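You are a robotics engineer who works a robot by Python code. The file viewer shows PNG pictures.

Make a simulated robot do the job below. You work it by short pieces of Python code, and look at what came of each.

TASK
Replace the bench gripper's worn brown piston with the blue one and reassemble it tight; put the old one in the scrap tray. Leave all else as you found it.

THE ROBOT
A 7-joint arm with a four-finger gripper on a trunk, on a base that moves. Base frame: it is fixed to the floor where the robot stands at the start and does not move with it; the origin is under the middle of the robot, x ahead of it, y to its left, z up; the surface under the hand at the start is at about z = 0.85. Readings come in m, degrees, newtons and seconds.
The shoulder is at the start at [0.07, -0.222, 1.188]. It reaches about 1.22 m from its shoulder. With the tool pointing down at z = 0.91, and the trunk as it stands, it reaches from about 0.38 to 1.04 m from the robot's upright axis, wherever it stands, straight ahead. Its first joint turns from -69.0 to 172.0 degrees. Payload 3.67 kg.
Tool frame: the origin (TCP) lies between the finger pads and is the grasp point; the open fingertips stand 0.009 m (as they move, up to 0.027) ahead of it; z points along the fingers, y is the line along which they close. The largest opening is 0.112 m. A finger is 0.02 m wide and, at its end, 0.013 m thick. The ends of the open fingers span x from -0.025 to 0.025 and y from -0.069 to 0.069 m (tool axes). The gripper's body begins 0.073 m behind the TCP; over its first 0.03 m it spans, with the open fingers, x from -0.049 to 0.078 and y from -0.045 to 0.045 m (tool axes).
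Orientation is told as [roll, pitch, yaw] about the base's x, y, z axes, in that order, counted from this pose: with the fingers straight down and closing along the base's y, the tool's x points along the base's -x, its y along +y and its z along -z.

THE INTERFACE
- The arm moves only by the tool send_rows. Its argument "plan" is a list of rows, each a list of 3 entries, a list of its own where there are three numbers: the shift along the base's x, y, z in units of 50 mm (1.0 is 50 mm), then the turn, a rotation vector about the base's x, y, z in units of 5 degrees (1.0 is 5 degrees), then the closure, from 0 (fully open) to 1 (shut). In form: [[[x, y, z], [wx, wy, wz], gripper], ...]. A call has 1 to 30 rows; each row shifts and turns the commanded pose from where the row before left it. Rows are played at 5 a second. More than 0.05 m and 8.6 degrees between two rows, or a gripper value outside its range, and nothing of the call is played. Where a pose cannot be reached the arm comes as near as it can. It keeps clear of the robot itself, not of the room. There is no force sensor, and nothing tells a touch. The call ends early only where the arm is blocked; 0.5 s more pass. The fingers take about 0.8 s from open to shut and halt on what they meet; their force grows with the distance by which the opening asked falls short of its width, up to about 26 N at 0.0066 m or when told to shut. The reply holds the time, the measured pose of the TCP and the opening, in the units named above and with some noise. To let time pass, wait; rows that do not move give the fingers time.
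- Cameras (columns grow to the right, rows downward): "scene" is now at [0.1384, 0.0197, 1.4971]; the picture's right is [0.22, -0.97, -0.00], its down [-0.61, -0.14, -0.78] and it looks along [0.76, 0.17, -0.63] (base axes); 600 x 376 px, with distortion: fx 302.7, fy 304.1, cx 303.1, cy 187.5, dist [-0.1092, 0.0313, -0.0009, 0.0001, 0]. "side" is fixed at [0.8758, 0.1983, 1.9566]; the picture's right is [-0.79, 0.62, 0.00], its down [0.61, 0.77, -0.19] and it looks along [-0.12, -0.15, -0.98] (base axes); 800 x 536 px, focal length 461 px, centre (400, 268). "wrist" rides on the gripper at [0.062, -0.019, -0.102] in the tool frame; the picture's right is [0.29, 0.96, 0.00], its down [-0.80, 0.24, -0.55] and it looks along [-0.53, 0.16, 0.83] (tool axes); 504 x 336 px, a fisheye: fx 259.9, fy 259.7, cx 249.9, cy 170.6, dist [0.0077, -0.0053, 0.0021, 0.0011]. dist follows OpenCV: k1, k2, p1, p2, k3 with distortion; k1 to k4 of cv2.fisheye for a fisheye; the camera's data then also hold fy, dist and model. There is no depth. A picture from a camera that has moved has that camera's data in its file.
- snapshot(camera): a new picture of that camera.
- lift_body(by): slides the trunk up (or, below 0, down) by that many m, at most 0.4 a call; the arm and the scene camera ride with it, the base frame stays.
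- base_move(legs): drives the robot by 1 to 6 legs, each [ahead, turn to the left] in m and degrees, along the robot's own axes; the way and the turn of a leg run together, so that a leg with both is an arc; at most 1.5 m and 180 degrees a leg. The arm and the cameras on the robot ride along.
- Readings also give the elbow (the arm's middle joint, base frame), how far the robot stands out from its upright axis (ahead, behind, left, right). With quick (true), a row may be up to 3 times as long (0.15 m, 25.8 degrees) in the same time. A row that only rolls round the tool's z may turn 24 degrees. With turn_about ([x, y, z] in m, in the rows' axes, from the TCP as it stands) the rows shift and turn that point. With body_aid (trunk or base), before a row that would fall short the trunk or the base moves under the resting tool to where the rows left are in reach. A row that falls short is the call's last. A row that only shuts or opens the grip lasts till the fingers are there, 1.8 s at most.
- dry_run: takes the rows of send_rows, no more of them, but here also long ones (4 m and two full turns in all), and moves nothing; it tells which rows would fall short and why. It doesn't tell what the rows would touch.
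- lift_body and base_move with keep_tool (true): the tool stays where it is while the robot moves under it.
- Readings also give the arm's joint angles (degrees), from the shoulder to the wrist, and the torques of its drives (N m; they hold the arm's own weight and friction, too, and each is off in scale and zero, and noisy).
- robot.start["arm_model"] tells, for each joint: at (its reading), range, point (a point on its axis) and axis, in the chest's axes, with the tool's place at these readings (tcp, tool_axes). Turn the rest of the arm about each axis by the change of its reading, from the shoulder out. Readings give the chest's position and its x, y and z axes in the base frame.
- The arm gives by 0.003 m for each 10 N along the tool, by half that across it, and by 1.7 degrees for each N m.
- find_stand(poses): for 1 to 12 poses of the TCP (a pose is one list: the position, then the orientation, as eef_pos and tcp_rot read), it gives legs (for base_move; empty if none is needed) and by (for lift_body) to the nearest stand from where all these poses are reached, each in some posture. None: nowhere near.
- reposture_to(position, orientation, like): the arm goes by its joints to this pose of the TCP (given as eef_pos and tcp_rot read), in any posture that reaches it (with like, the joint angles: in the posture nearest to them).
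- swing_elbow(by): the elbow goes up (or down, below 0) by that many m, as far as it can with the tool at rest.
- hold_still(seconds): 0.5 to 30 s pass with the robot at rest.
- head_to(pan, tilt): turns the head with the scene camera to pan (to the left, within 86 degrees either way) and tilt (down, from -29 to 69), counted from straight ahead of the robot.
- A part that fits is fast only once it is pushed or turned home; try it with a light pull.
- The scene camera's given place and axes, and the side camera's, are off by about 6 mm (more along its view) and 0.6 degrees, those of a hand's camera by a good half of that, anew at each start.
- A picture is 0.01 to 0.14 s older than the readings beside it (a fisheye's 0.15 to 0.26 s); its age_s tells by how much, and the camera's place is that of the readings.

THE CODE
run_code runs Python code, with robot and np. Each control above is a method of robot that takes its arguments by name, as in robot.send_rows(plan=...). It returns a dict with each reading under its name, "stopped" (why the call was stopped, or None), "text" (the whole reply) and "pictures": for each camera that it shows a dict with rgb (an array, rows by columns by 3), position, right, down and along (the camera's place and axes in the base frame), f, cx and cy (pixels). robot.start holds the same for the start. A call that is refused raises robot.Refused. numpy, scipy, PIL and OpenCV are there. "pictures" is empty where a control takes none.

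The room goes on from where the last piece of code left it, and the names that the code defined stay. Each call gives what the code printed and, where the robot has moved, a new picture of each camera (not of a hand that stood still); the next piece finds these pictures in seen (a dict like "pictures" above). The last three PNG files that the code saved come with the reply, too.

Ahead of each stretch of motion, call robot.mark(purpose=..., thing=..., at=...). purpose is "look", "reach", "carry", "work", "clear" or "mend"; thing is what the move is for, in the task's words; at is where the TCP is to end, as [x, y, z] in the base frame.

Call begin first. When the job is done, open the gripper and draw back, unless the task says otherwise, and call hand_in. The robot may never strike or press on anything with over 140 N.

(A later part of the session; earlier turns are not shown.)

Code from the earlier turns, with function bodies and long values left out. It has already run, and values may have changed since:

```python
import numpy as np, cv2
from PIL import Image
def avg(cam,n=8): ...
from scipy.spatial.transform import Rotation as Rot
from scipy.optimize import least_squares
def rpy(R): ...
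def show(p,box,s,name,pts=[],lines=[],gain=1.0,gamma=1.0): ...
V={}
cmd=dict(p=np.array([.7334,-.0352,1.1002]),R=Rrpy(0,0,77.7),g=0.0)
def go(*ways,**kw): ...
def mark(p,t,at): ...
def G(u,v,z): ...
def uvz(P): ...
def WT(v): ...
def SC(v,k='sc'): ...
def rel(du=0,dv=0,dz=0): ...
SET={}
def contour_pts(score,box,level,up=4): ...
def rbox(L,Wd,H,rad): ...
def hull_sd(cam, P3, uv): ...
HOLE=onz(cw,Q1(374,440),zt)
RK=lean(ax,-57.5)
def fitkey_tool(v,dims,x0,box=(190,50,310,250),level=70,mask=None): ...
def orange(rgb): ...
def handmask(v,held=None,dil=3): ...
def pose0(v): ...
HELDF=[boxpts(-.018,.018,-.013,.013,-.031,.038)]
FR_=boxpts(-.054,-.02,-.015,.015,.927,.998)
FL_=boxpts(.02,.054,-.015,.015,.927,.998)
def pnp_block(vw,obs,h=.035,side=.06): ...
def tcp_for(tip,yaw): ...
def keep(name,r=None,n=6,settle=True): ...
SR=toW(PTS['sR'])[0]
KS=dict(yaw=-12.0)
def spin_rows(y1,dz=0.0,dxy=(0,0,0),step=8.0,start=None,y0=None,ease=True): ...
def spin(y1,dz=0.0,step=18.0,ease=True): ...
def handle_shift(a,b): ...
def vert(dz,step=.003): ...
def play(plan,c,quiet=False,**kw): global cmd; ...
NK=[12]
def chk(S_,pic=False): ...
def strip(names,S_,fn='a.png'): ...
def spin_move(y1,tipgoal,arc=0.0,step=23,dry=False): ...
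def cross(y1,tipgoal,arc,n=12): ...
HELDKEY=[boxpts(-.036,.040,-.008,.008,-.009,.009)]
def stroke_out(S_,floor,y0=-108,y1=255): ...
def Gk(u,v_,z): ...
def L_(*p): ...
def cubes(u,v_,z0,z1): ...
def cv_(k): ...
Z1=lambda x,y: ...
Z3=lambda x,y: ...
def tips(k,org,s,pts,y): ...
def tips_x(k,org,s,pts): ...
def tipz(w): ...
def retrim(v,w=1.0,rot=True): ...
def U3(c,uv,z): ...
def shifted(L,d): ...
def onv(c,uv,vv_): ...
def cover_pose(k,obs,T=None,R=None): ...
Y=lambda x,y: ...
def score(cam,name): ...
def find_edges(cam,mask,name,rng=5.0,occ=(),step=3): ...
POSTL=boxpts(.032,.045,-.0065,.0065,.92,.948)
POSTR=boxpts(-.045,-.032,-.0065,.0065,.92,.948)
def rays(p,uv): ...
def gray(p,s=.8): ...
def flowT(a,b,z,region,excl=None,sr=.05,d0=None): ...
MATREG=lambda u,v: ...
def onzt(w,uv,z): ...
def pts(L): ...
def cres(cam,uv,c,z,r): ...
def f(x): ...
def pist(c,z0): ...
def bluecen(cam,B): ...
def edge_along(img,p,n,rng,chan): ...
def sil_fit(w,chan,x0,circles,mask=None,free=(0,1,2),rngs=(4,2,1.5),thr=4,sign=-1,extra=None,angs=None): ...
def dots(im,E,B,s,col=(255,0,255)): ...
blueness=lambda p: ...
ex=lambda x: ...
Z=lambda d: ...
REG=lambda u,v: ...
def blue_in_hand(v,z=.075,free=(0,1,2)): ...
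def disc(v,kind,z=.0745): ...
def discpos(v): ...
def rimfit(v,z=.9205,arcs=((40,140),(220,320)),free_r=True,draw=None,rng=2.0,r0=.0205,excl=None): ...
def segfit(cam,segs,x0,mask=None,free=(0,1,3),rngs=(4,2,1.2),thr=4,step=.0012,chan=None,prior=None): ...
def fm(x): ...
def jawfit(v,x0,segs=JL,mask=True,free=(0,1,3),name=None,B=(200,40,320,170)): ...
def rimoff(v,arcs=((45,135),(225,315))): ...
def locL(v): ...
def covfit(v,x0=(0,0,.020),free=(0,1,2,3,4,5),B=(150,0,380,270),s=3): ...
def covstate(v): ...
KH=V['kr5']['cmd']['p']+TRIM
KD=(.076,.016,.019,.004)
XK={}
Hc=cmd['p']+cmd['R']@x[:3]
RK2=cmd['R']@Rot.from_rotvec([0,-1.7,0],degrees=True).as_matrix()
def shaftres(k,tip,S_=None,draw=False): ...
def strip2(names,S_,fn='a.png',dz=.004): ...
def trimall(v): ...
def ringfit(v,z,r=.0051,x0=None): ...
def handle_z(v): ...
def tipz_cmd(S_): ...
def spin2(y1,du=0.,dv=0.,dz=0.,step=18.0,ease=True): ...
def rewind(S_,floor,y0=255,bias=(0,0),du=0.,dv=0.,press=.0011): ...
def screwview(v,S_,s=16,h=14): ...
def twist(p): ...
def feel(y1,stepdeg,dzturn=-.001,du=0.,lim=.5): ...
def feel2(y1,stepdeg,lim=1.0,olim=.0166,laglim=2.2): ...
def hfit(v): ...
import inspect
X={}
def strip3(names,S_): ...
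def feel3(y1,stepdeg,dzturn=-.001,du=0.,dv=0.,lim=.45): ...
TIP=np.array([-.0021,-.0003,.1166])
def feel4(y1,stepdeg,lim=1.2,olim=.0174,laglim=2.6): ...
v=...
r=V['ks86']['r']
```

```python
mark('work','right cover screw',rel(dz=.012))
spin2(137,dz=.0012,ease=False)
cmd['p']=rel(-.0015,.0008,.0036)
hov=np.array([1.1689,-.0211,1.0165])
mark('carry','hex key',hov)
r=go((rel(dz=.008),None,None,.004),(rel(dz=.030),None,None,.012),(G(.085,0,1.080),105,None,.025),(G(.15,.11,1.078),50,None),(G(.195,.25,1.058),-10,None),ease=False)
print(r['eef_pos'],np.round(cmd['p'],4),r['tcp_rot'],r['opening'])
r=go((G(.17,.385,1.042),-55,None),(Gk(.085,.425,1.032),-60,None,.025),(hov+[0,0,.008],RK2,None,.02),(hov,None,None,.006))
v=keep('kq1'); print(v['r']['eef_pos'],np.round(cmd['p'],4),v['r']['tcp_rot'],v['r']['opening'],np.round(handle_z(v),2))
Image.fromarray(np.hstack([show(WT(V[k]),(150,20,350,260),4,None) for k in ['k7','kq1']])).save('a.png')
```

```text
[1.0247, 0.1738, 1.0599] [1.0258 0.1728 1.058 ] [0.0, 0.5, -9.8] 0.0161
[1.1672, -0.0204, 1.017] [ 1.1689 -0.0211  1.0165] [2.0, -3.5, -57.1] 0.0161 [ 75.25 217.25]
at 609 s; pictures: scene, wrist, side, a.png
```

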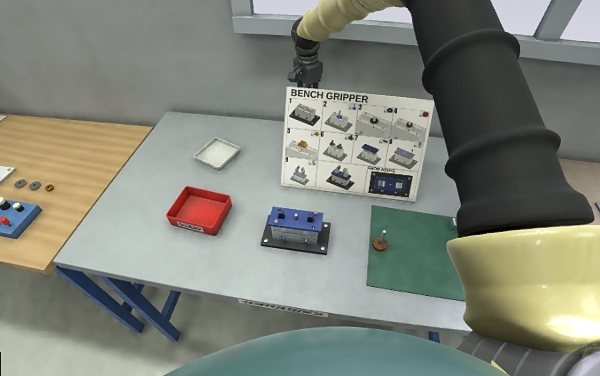

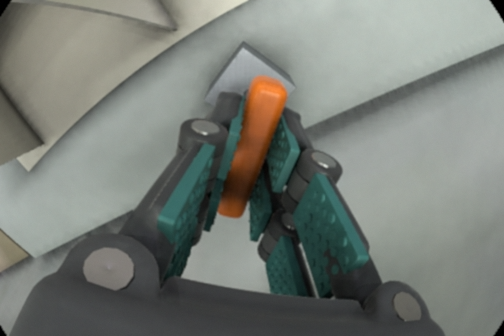

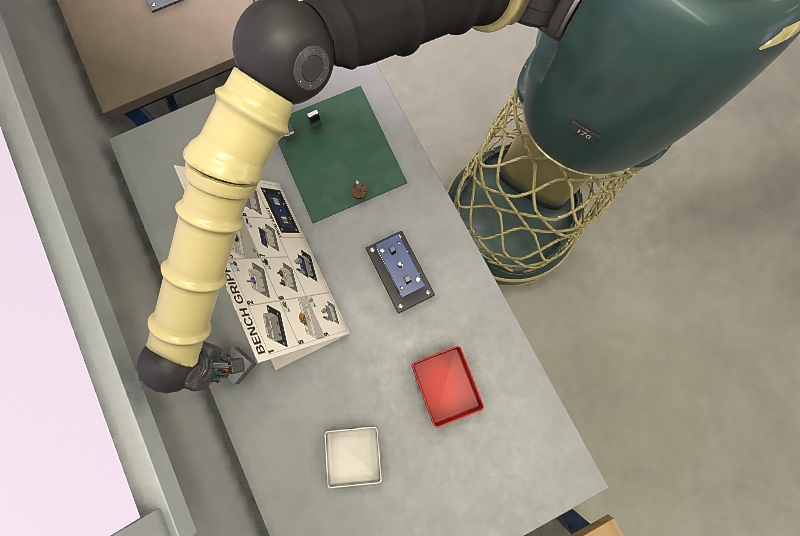

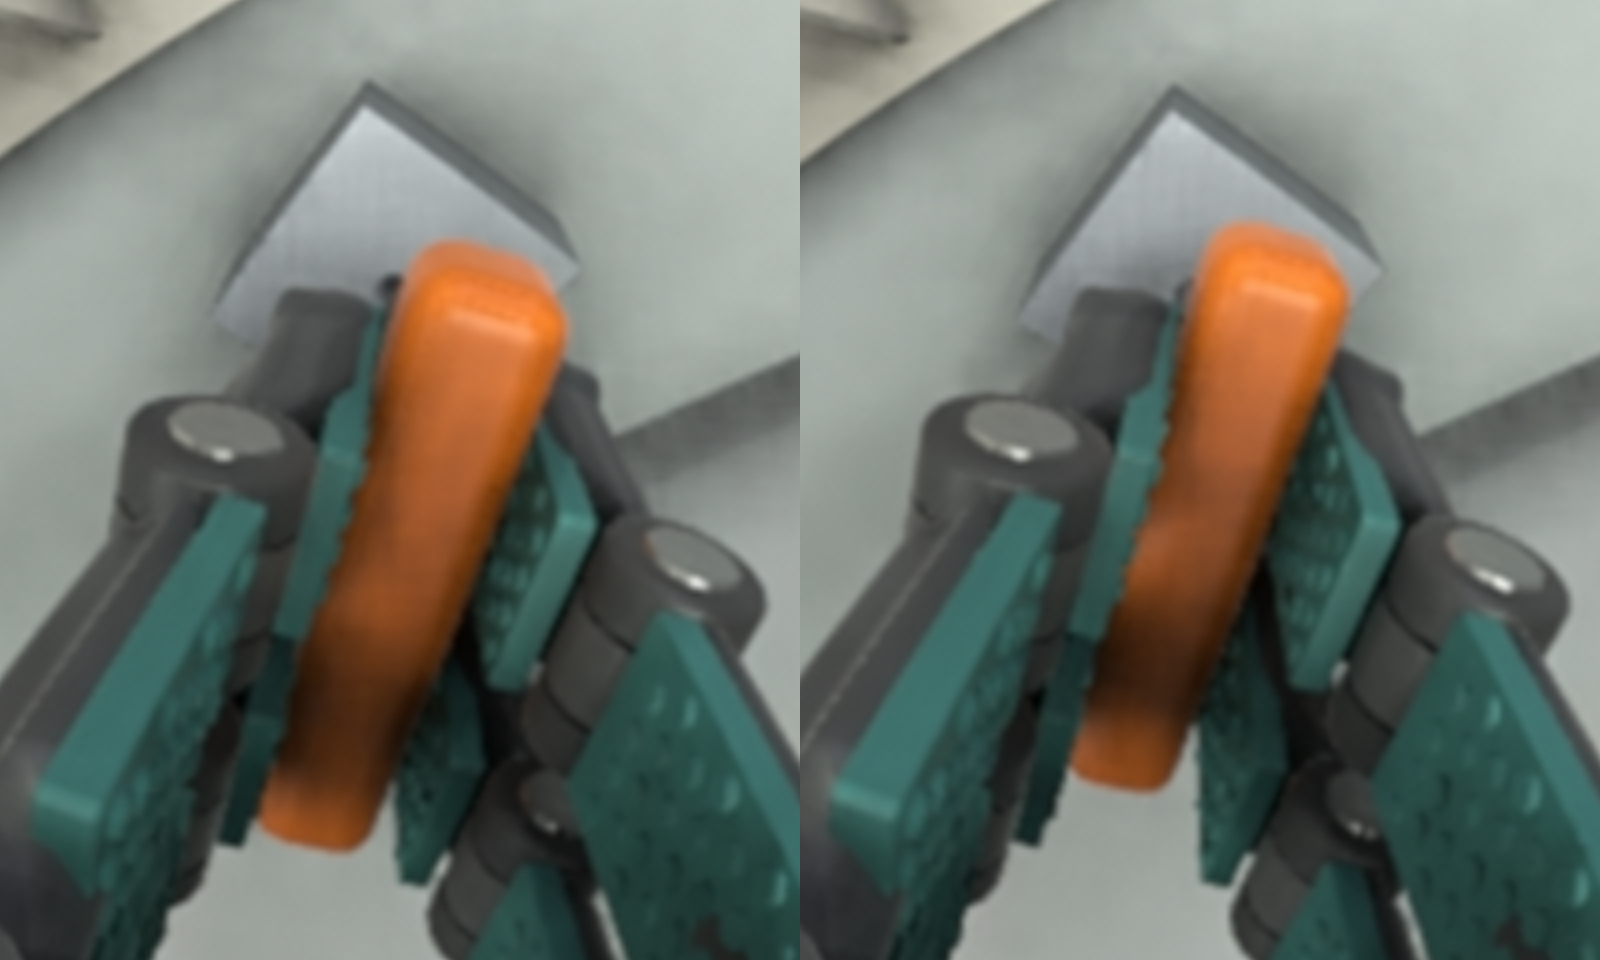

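```python
for k in ['k7','k6','ks49','kq1']:
    print(k,end=' '); X[k]=fitkey_tool(V[k],KD,np.array([0.,0,.01,0,0,0]),box=(190,40,320,240))
print(KH,XK,Hc,HOLE)
# block corners in both pictures
def blockmask(v):
    return handmask(v,HELDKEY)
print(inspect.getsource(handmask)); print(HELDKEY)
cols=[]
for k in ['k7','kq1']:
    cols.append(show(WT(V[k]),(195,30,305,115),8,10,gamma=.8))
Image.fromarray(np.hstack(cols)).save('a.png')
cols=[]
for k in ['k6','k7','kq1']:
    cols.append(show(SC(V[k],'sd'),(205,340,265,395),10,None,gamma=.7))
Image.fromarray(np.hstack(cols)).save('b.png')
```

```text
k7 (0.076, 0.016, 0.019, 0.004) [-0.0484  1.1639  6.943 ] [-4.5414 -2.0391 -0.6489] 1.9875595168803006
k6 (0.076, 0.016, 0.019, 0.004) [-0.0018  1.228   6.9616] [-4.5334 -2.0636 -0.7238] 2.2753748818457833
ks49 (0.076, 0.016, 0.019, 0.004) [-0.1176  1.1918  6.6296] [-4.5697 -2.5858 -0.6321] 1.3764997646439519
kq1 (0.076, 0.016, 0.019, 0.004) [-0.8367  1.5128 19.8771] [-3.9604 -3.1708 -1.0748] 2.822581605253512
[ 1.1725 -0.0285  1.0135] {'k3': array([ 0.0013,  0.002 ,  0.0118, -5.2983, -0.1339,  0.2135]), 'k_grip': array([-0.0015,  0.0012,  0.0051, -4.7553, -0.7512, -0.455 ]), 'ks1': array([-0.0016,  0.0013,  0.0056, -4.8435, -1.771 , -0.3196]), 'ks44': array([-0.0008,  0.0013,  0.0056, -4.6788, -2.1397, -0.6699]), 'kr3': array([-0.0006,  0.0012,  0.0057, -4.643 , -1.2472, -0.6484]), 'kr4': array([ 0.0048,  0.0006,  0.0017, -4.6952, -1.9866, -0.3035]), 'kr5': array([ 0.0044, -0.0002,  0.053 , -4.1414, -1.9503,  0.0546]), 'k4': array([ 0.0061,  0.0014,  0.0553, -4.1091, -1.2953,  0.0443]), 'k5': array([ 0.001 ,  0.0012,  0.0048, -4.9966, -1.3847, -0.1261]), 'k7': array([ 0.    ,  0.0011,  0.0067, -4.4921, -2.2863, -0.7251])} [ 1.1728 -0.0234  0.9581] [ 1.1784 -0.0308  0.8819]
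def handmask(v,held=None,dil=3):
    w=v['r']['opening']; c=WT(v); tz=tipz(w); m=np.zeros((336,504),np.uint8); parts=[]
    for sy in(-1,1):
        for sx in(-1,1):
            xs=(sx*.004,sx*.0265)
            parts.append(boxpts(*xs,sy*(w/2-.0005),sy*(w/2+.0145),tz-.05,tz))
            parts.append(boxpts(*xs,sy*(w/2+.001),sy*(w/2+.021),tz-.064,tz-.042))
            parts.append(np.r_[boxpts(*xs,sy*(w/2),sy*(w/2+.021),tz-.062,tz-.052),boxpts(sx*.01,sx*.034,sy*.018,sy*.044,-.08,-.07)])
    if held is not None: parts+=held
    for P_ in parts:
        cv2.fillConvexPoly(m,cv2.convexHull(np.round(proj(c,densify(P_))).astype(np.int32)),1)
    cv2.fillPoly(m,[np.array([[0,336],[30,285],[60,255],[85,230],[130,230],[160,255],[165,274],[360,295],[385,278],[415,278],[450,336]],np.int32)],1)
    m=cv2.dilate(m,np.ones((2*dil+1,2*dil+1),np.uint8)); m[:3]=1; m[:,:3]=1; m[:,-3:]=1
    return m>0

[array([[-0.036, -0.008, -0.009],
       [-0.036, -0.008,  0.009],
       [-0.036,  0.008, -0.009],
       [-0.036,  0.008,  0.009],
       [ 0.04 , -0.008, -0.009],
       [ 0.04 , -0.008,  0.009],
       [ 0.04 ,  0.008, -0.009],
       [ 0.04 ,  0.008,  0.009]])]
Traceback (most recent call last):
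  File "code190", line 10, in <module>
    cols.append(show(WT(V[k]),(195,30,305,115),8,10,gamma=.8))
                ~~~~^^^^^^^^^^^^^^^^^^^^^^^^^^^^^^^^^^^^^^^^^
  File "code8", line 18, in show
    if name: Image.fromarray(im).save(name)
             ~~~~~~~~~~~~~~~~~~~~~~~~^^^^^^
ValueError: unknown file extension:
at 609 s; pictures: none, as the robot has not moved
```

```python
def keypts(v,level=70):
    c=WT(v); u=contour_pts(orange(c['rgb']),(200,60,310,242),level)
    top=u[:,1].min(); bot=u[:,1].max()
    near=(u[:,1]<top+9)|((u[:,1]<top+30)&(u[:,0]>270))
    far=(u[:,1]>bot-8)
    return c,u[near|far]
def fitkey2(v,x0,prior=None,level=70):
    c,u=keypts(v,level); ry=rays(c,u); B_=rbox(*KD)
    def f(x):
        r=hull_sd(c,x[:3]+B_@Rot.from_rotvec(x[3:6],degrees=True).as_matrix().T,ry)
        return np.r_[r,x[3:6]/20] if prior is None else np.r_[r,(x[1]-prior[1])/.00005,(x[3]-prior[3])/.05,(x[5]-prior[5])/.05]
    s=least_squares(f,x0,x_scale=[1e-3]*3+[1]*3,loss='soft_l1',f_scale=.5); x=s.x
    tip=x[:3]+Rot.from_rotvec(x[3:6],degrees=True).as_matrix()@[0,0,.1065]
    return x,tip,np.sqrt(np.mean(s.fun**2))
for lev in (60,75):
    x7,t7,e=fitkey2(V['k7'],X['k7'],level=lev); print('k7 free',np.round(x7[:3]*1e3,2),np.round(x7[3:],2),np.round(t7*1e3,2),round(e,2))
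    for k in ['k7','k6','ks49','ks64','ks69','ks76','ks84','kq1']:
        x0=x7.copy(); x0[2]+=.013 if k=='kq1' else 0
        x,t,e=fitkey2(V[k],x0,prior=x7,level=lev); x2,t2,e2=fitkey2(V[k],x0,level=lev)
        print(k,np.round(x[:3]*1e3,2),np.round(x[3:],2),'dtip',np.round((t-t7)*1e3,2),round(e,2),'| free dtip',np.round((t2-t7)*1e3,2),round(e2,2))
```

```text
k7 free [0.48 0.02 5.2 ] [-2.24 -1.38  0.45] [ -2.1    4.16 111.59] 0.56
k7 [0.48 0.02 5.2 ] [-2.24 -1.38  0.45] dtip [-0. -0.  0.] 0.56 | free dtip [-0. -0.  0.] 0.56
k6 [0.48 0.02 5.26] [-2.24 -1.56  0.45] dtip [-0.34 -0.    0.05] 0.54 | free dtip [-0.06  0.38 -0.05] 0.54
ks49 [0.28 0.04 5.06] [-2.24 -1.71  0.45] dtip [-0.81  0.02 -0.15] 0.64 | free dtip [-1.42  2.26 -0.02] 0.62
ks64 [0.73 0.03 4.79] [-2.24 -2.95  0.45] dtip [-2.67 -0.   -0.52] 0.59 | free dtip [-2.13  2.52 -0.76] 0.58
ks69 [0.78 0.03 8.31] [-2.24 -2.87  0.45] dtip [-2.46  0.    3.01] 0.73 | free dtip [-2.07  2.79  2.84] 0.7
ks76 [0.91 0.03 8.31] [-2.24 -4.2   0.45] dtip [-4.8  -0.01  2.85] 0.73 | free dtip [-3.97  4.55  2.4 ] 0.69
ks84 [0.96 0.03 8.  ] [-2.24 -3.36  0.45] dtip [-3.2  -0.    2.64] 0.75 | free dtip [-2.87  3.7   2.33] 0.74
kq1 [-0.07  0.02 16.99] [-2.24 -1.56  0.45] dtip [-0.88 -0.   11.78] 0.55 | free dtip [-0.64 -0.68 11.8 ] 0.53
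k7 free [0.08 0.15 6.33] [-3.24 -2.42  0.73] [ -4.44   6.13 112.57] 0.62
k7 [0.08 0.15 6.33] [-3.24 -2.42  0.73] dtip [-0. -0.  0.] 0.62 | free dtip [-0. -0.  0.] 0.62
k6 [0.09 0.14 6.37] [-3.24 -2.56  0.72] dtip [-0.25 -0.01  0.03] 0.59 | free dtip [ 0.17 -0.21 -0.06] 0.58
ks49 [-0.07  0.17  6.09] [-3.24 -2.49  0.72] dtip [-0.29  0.02 -0.25] 0.72 | free dtip [-1.07  1.11 -0.03] 0.69
ks64 [0.4  0.16 5.83] [-3.24 -3.97  0.73] dtip [-2.57 -0.01 -0.67] 0.64 | free dtip [-1.91  2.4  -0.92] 0.63
ks69 [0.35 0.16 9.31] [-3.24 -3.6   0.72] dtip [-1.93 -0.    2.86] 0.76 | free dtip [-1.51  1.83  2.76] 0.74
ks76 [0.37 0.15 9.33] [-3.24 -4.92  0.72] dtip [-4.35 -0.03  2.71] 0.66 | free dtip [-2.86  3.55  2.15] 0.64
ks84 [0.5  0.16 9.08] [-3.24 -4.2   0.73] dtip [-2.89 -0.01  2.56] 0.84 | free dtip [-2.17  2.77  2.25] 0.83
kq1 [-0.52  0.15 18.26] [-3.24 -2.5   0.72] dtip [-0.76 -0.   11.92] 0.64 | free dtip [-0.38 -1.07 11.99] 0.6
at 609 s; pictures: none, as the robot has not moved
```

```python
cols=[]
for k in ['k7','kq1']:
    im=show(WT(V[k]),(195,30,305,115),8,None,gamma=.8).copy()
    for x in range(200,305,10): cv2.putText(im,str(x),(int((x-195+.5)*8)-12,12),0,.4,(255,0,0)); cv2.line(im,(int((x-195+.5)*8),14),(int((x-195+.5)*8),22),(255,0,0))
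    for y in range(40,115,10): cv2.putText(im,str(y),(0,int((y-30+.5)*8)+4),0,.4,(255,0,0)); cv2.line(im,(24,int((y-30+.5)*8)),(32,int((y-30+.5)*8)),(255,0,0))
    cols.append(im)
Image.fromarray(np.hstack(cols)).save('a.png')
cols=[]
for k in ['kr1','kr5','k2']:
    cols.append(show(WT(V[k]),(215,55,285,115),8,None,gamma=.8))
Image.fromarray(np.hstack(cols)).save('b.png')
cols=[]
for k in ['k6','k7','kq1','ks86']:
    cols.append(show(SC(V[k],'sd'),(210,340,260,390),9,None,gamma=.7))
Image.fromarray(np.hstack(cols)).save('c.png')
```

```text
at 609 s; pictures: a.png, b.png, c.png
```

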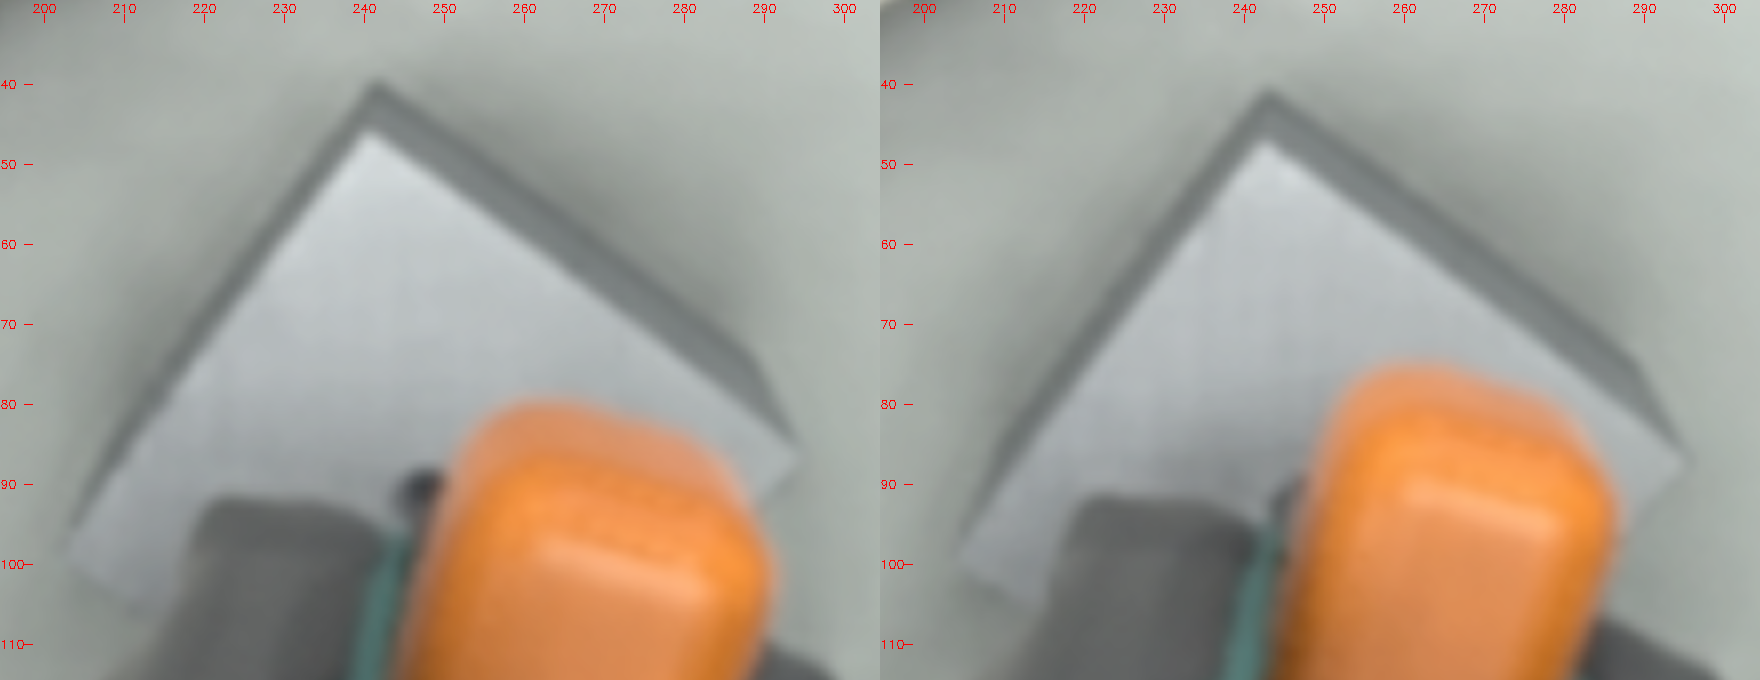

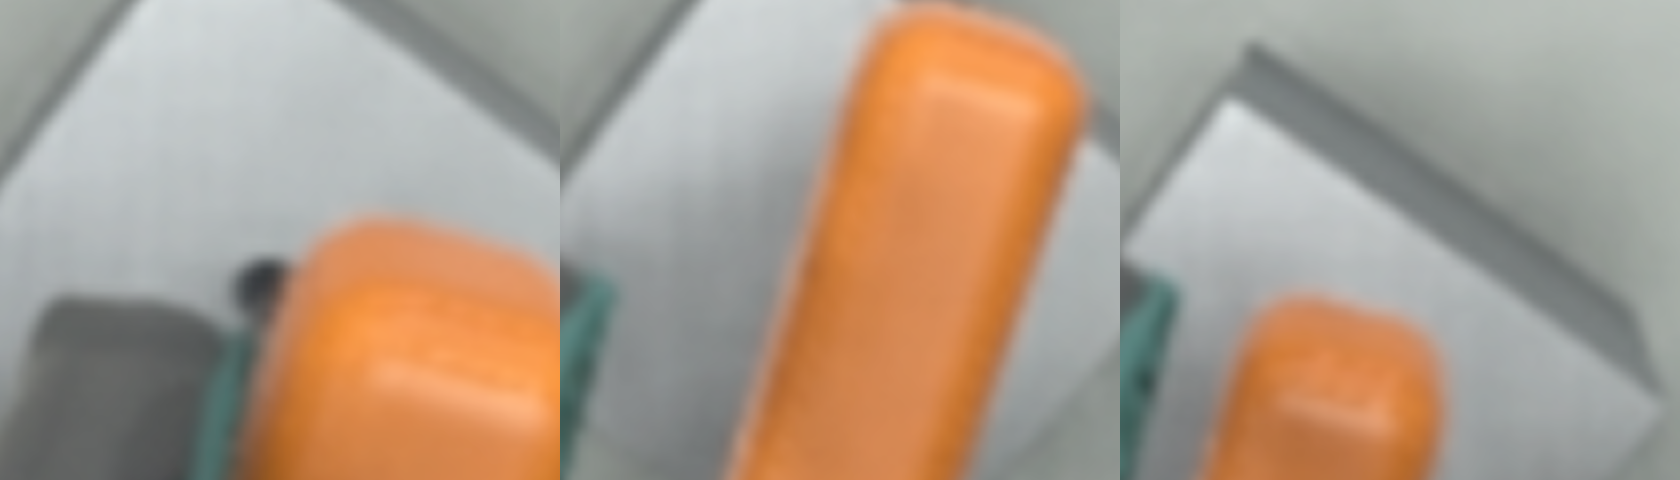

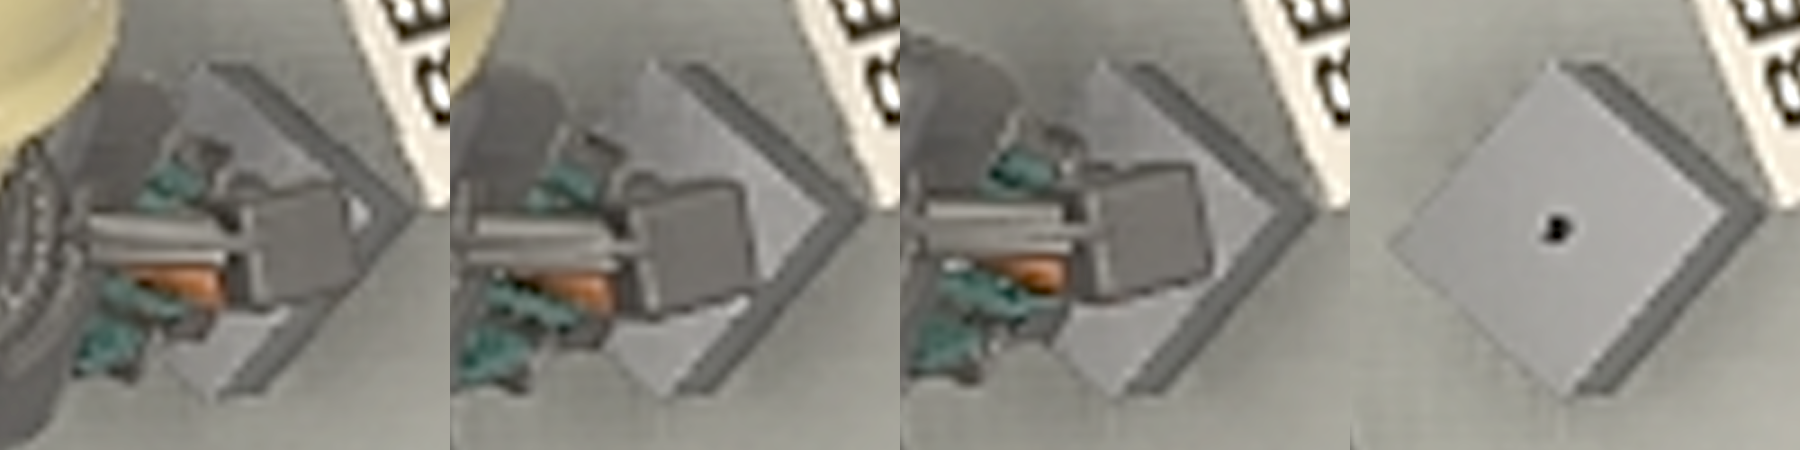

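```python
O7=dict(A=(240.7,45.3),Ab=(241.5,39.3),L=(202.3,98.8),R=(295,86.8))
OQ=dict(A=(242.4,46.7),Ab=(243.2,40.4),L=(203.8,99.8),R=(295.6,87.7))
for nm,O in (('k7',O7),('kq1',OQ)):
    for a,b in (('L','R'),('R','L')):
        x=pnp_block(V[nm],dict(A=O['A'],Ab=O['Ab'],B=O[a],C=O[b]))
    print()
for nm in ('k6','k7','kq1','kr1','kr3'):
    T_,R_=pose0(V[nm]); t=np.array([.0006,-.0004,.1132]) if nm!='kq1' else np.array([-.0002,-.0007,.1251])
    print(nm,'tip',np.round(T_+R_@t,4),np.round(rpy(R_),2))
```

```text
[ 1.2057 -0.0613  0.5575 98.722 ] [  5.   33.3   4.3  34.9  21.7 -37.2 -30.7 -28.4] hole in tool [-24.162   -4.225  459.3645]
[  1.1771  -0.0271   0.8851 -77.7401] [ 0.2  0.3  0.2  0.4  0.2 -0.5 -0.5 -0.1] hole in tool [ -0.7103   0.0875 129.5891]

[  1.2092  -0.0588   0.5574 100.1586] [  4.9  32.9   4.   34.8  21.6 -36.6 -30.3 -28.5] hole in tool [-26.4614  -0.9037 462.6717]
[  1.1771  -0.026    0.8864 -77.6767] [ 0.2  0.2 -0.2  0.6  0.5 -0.3 -0.4 -0.4] hole in tool [ -1.7049   1.6304 131.4529]

k6 tip [ 1.1785 -0.0291  0.8539] [  1.56  -3.54 -57.4 ]
k7 tip [ 1.175  -0.0257  0.9013] [  1.73  -3.61 -57.42]
kq1 tip [ 1.1739 -0.0258  0.8926] [  2.02  -3.51 -57.16]
kr1 tip [ 1.1778 -0.0282  0.8972] [  1.48  -1.87 -57.43]
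kr3 tip [ 1.179  -0.0291  0.8522] [  1.63  -2.04 -57.4 ]
at 609 s; pictures: none, as the robot has not moved
```

```python
v=V['kq1']; T_,R_=pose0(v); TK=np.array([-.0002,-.0006,.1251])
Hh=np.array([1.1771,-.0260,.8862])
dR=RK@R_.T; print(np.round(Rot.from_matrix(dR).as_rotvec(degrees=True),2))
Rc2=dR@cmd['R']; off=cmd['p']-T_
def tcpk(tip): return np.array(tip)-RK@TK+off
print(np.round(tcpk(Hh),4))
mark('carry','hex key',tcpk(Hh+[.0006,-.0004,-.033]))
r=go((tcpk(Hh+[0,0,.003]),Rc2,None,.003),(tcpk(Hh+[0,0,-.004]),None,None,.0025),ease=False)
v=keep('kq2'); print(v['r']['eef_pos'],np.round(cmd['p']-off,4),v['r']['tcp_rot'],v['r']['opening'],np.round(handle_z(v),2),v['r']['joint torques'],V['kq1']['r']['joint torques'])
Image.fromarray(np.hstack([show(WT(V[k]),(195,30,305,115),8,None,gamma=.8) for k in ['kq1','kq2']])).save('a.png')
```

```text
[ 1.07  1.13 -0.39]
[ 1.1745 -0.0236  1.0103]
[1.1722, -0.0235, 1.0072] [ 1.1721 -0.0238  1.0072] [1.5, -1.8, -57.5] 0.0161 [ 75.25 188.5 ] [54.89, -2.5, 5.71, -9.39, -0.65, -0.65, -0.11] [55.38, -2.17, 5.73, -8.12, -0.54, -0.38, -0.11]
at 611 s; pictures: scene, wrist, side, a.png
```

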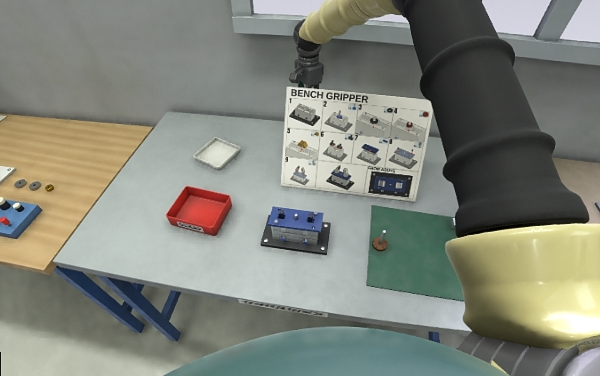

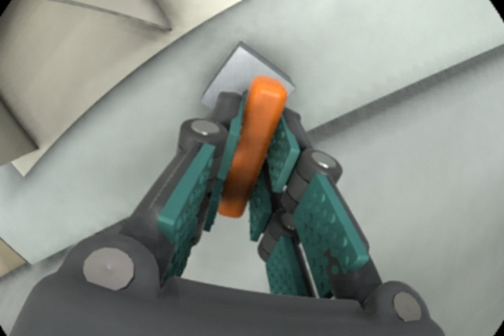

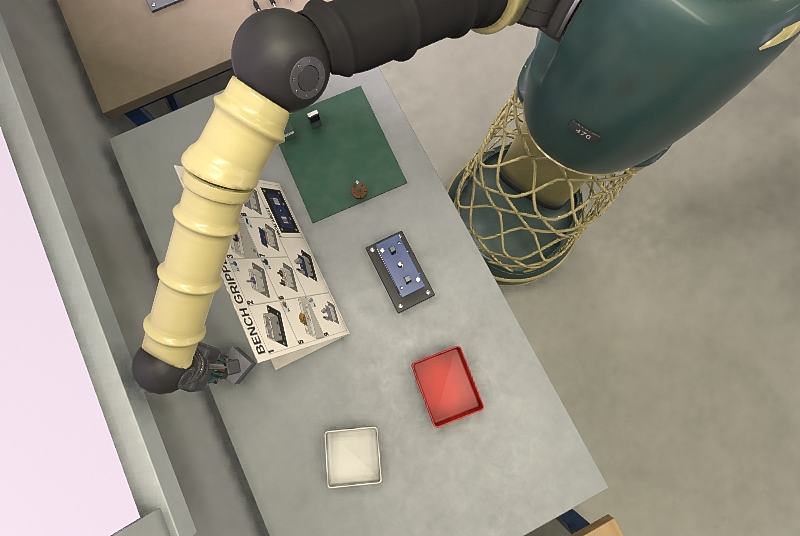

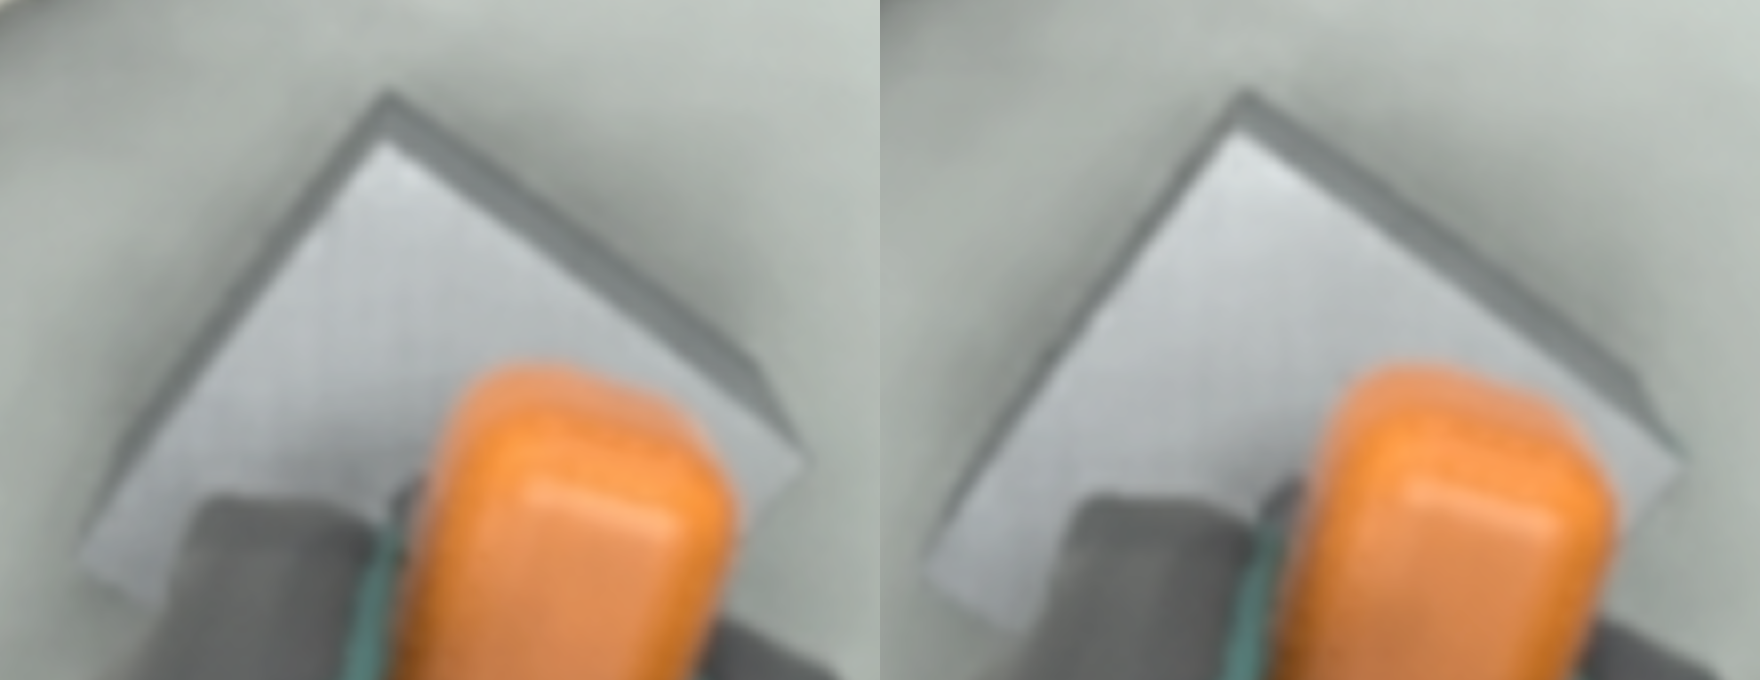

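```python
end=tcpk(Hh+[.0007,-.0003,-.0328])
r=go((end,None,None,.006),ease=True)
v=keep('kq3',r,settle=False); print(v['r']['eef_pos'],np.round(cmd['p']-off,4),v['r']['opening'],np.round(handle_z(v),2),v['r']['joint torques'])
assert abs(v['r']['eef_pos'][2]-(cmd['p']-off)[2])<.003
up=cmd['p']-cmd['R'][:,2]*.037
mark('clear','hex key',up)
r=go((None,None,.65),(None,None,.65),(up,None,None,.012),ease=False)
v=keep('kq4'); print(v['r']['eef_pos'],np.round(cmd['p'],4),v['r']['tcp_rot'],v['r']['opening'])
Image.fromarray(np.hstack([show(WT(V[k]),(170,20,340,220),4,None) for k in ['kr5','kq4']])).save('a.png')
for k in ['fR_grip','fR_rel','fR_left','fR_m1','fL_grip','fL_rel','fL_left','fL_m1']:
    v=V[k]; print(k,np.round(uvz(np.array(v['r']['eef_pos']))*1e3,1),v['r']['tcp_rot'],v['r']['opening'],'cmd',np.round(uvz(v['cmd']['p'])*1e3,1),v['r']['joint angles'])
print([k for k in V if k.startswith('f')])
```

```text
[1.1738, -0.0241, 0.9786] [ 1.1728 -0.0241  0.9784] 0.0161 [ 75.25 187.5 ] [55.75, -0.42, 5.67, -7.85, -0.74, -0.53, 0.14]
[1.172, -0.0231, 1.0151] [ 1.1738 -0.0231  1.0145] [1.4, -1.7, -57.5] 0.039
fR_grip [-35.4  -0.2 964. ] [-0.1, 0.1, 78.6] 0.026 cmd [-37.6   0.4 965.8] [138.7, 18.3, 13.6, 130.2, -66.9, -24.9, 2.4]
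fR_rel [-446.6   20.2  885.7] [0.0, 0.0, 78.0] 0.0505 cmd [-448.6   20.1  886.5] [145.5, 36.3, -37.6, 130.6, -67.4, -2.7, -43.3]
fR_left [-447.    20.3  965.2] [0.0, 0.1, 78.0] 0.0505 cmd [-448.6   20.1  965. ] [163.2, 37.4, -41.3, 133.3, -60.2, -16.5, -53.2]
fR_m1 [-448.1   19.9  886.8] [0.1, 0.1, 78.0] 0.026 cmd [-448.6   20.1  886.5] [145.9, 36.4, -37.6, 130.6, -67.4, -3.0, -43.4]
fL_grip [ 40.8   0.4 963.8] [0.1, -0.1, 78.6] 0.026 cmd [ 39.4  -0.2 965.5] [138.6, 2.5, 12.3, 124.3, -33.4, -18.2, -21.0]
fL_rel [-448.7   94.4  887.2] [0.1, -0.2, 78.5] 0.0506 cmd [-448.5   95.1  887. ] [149.8, 43.7, -32.2, 121.7, -58.9, -16.1, -53.9]
fL_left [-446.7   95.2  975.6] [0.0, -0.2, 78.6] 0.0506 cmd [-448.5   95.1  975. ] [162.7, 40.3, -36.0, 124.3, -51.1, -24.6, -61.7]
fL_m1 [-447.5   94.4  887.7] [0.1, -0.2, 78.6] 0.026 cmd [-448.5   95.1  887. ] [149.9, 43.7, -32.3, 121.7, -58.9, -16.1, -53.9]
['fR_pre', 'fR_grip', 'fR_pull', 'fR_up', 'fR_m0', 'fR_m1', 'fR_rel', 'fR_left', 'fL_pre', 'fL_grip', 'fL_pull', 'fL_m1', 'fL_rel', 'fL_left']
at 616 s; pictures: scene, wrist, side, a.png
```

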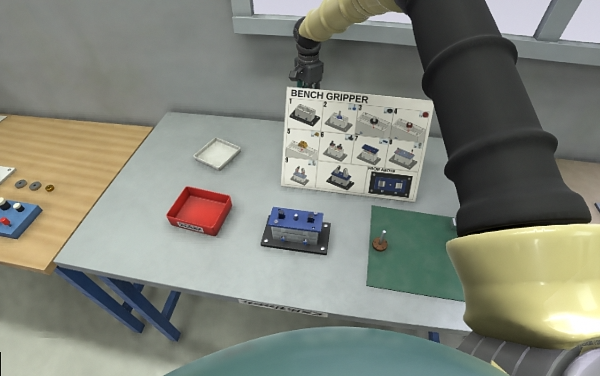

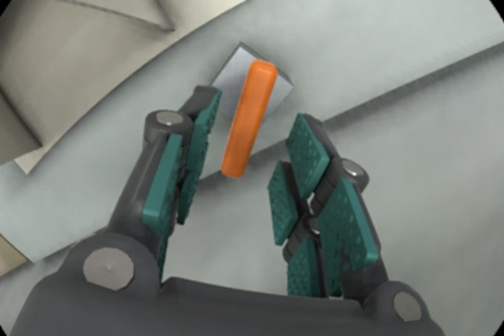

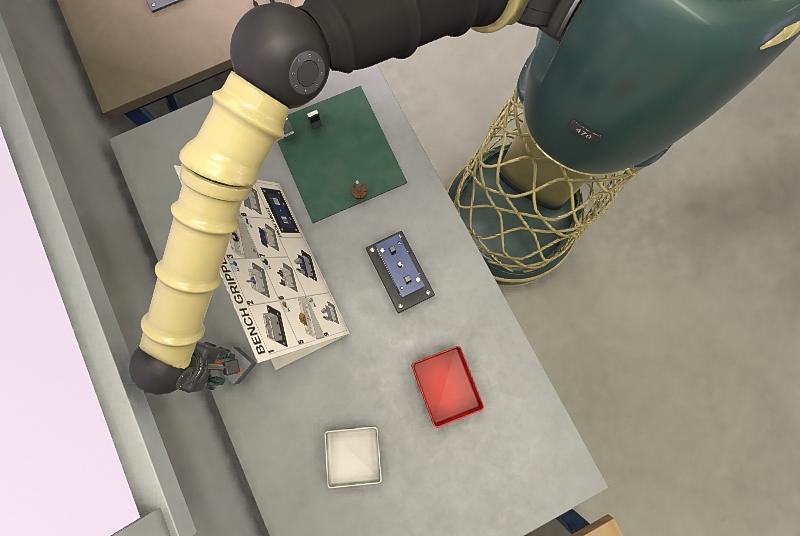

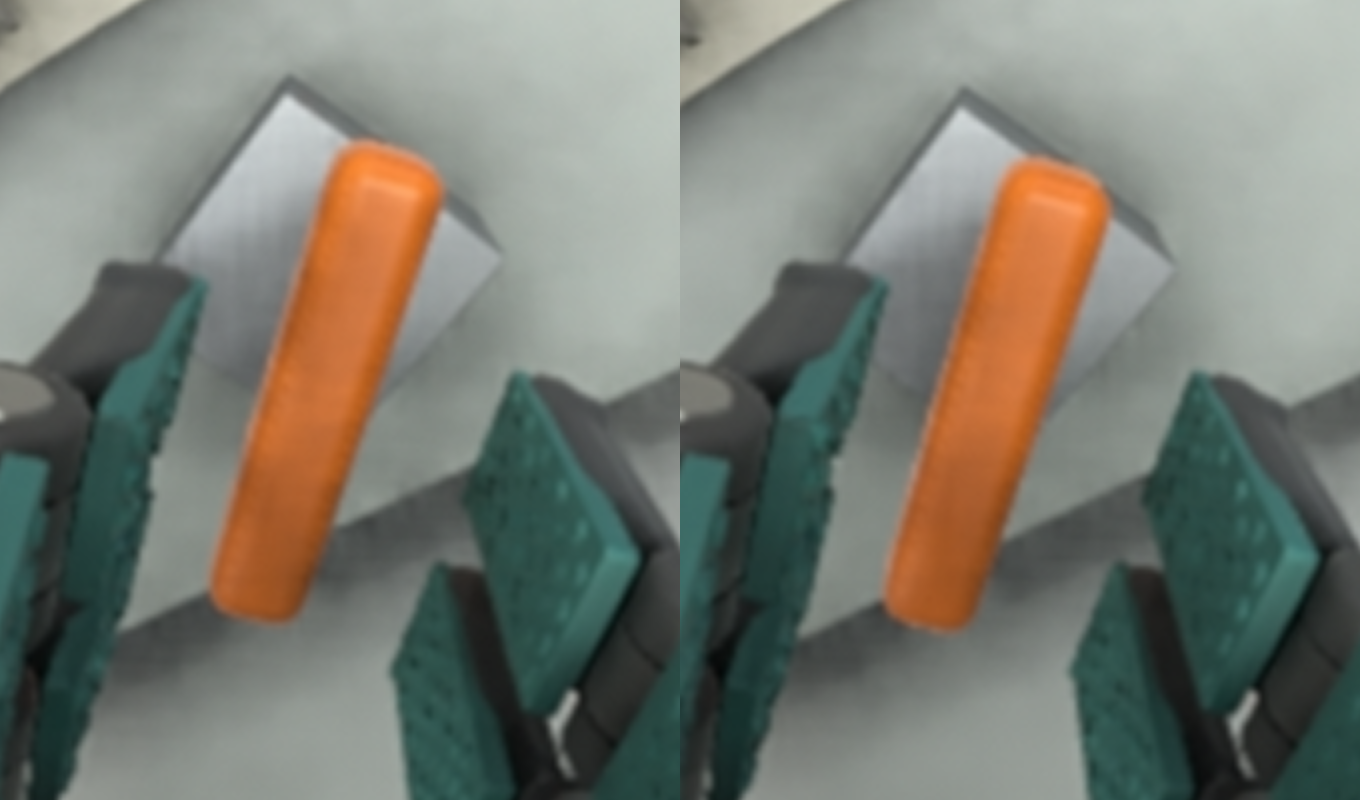

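```python
ks=['fL_pre','fL_grip','fL_pull','fL_m1','fL_rel','fL_left']
ims=[show(WT(V[k]),(130,30,370,290),2.6,None,gamma=.85) for k in ks]
Image.fromarray(np.vstack([np.hstack(ims[:3]),np.hstack(ims[3:])])).save('a.png')
ks=['fR_pre','fR_grip','fR_up','fR_m1','fR_rel','fR_left']
ims=[show(WT(V[k]),(130,30,370,290),2.6,None,gamma=.85) for k in ks]
Image.fromarray(np.vstack([np.hstack(ims[:3]),np.hstack(ims[3:])])).save('b.png')
for k in ['fR_pre','fR_grip','fR_pull','fR_up','fL_pre','fL_grip','fL_pull']:
    v=V[k]; print(k,np.round(uvz(np.array(v['r']['eef_pos']))*1e3,1),v['r']['tcp_rot'],v['r']['opening'],'cmd',np.round(uvz(v['cmd']['p'])*1e3,1), np.round(uvz(v['T'])*1e3,1) if 'T' in v else None)
print(HELDF,FR_,FL_,POSTL,POSTR)
Image.fromarray(np.hstack([show(SC(V['fR_pre']),(255,175,340,260),10,None),show(SC(V['kq4']),(255,175,340,260),10,None)])).save('c.png')
```

```text
fR_pre [-38.4  -2.1 965.4] [-0.2, 0.1, 78.6] 0.0499 cmd [-35.7   0.1 966. ] [-37.7  -1.4 965.9]
fR_grip [-35.4  -0.2 964. ] [-0.1, 0.1, 78.6] 0.026 cmd [-37.6   0.4 965.8] [-36.6  -0.7 965.2]
fR_pull [-36.4   1.1 977.1] [-0.1, 0.1, 78.6] 0.026 cmd [-37.6   0.4 977.8] [-37.6  -0.1 976.5]
fR_up [ -57.8    0.1 1020. ] [-0.1, 0.0, 78.6] 0.026 cmd [ -58.6   -0.1 1020. ] [ -57.2   -0.9 1018.1]
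fL_pre [ 40.9  -0.1 963.8] [0.1, -0.1, 78.6] 0.0505 cmd [ 39.4  -0.2 965.5] [ 39.6  -0.3 966.9]
fL_grip [ 40.8   0.4 963.8] [0.1, -0.1, 78.6] 0.026 cmd [ 39.4  -0.2 965.5] [ 39.9   0.4 965.7]
fL_pull [ 40.2   0.3 978.3] [0.1, -0.1, 78.6] 0.026 cmd [ 39.4  -0.2 977.5] None
[array([[-0.018, -0.013, -0.031],
       [-0.018, -0.013,  0.038],
       [-0.018,  0.013, -0.031],
       [-0.018,  0.013,  0.038],
       [ 0.018, -0.013, -0.031],
       [ 0.018, -0.013,  0.038],
       [ 0.018,  0.013, -0.031],
       [ 0.018,  0.013,  0.038]])] [[-0.054 -0.015  0.927]
 [-0.054 -0.015  0.998]
 [-0.054  0.015  0.927]
 [-0.054  0.015  0.998]
 [-0.02  -0.015  0.927]
 [-0.02  -0.015  0.998]
 [-0.02   0.015  0.927]
 [-0.02   0.015  0.998]] [[ 0.02  -0.015  0.927]
 [ 0.02  -0.015  0.998]
 [ 0.02   0.015  0.927]
 [ 0.02   0.015  0.998]
 [ 0.054 -0.015  0.927]
 [ 0.054 -0.015  0.998]
 [ 0.054  0.015  0.927]
 [ 0.054  0.015  0.998]] [[ 0.032  -0.0065  0.92  ]
 [ 0.032  -0.0065  0.948 ]
 [ 0.032   0.0065  0.92  ]
 [ 0.032   0.0065  0.948 ]
 [ 0.045  -0.0065  0.92  ]
 [ 0.045  -0.0065  0.948 ]
 [ 0.045   0.0065  0.92  ]
 [ 0.045   0.0065  0.948 ]] [[-0.045  -0.0065  0.92  ]
 [-0.045  -0.0065  0.948 ]
 [-0.045   0.0065  0.92  ]
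 [-0.045   0.0065  0.948 ]
 [-0.032  -0.0065  0.92  ]
 [-0.032  -0.0065  0.948 ]
 [-0.032   0.0065  0.92  ]
 [-0.032   0.0065  0.948 ]]
at 616 s; pictures: a.png, b.png, c.png
```

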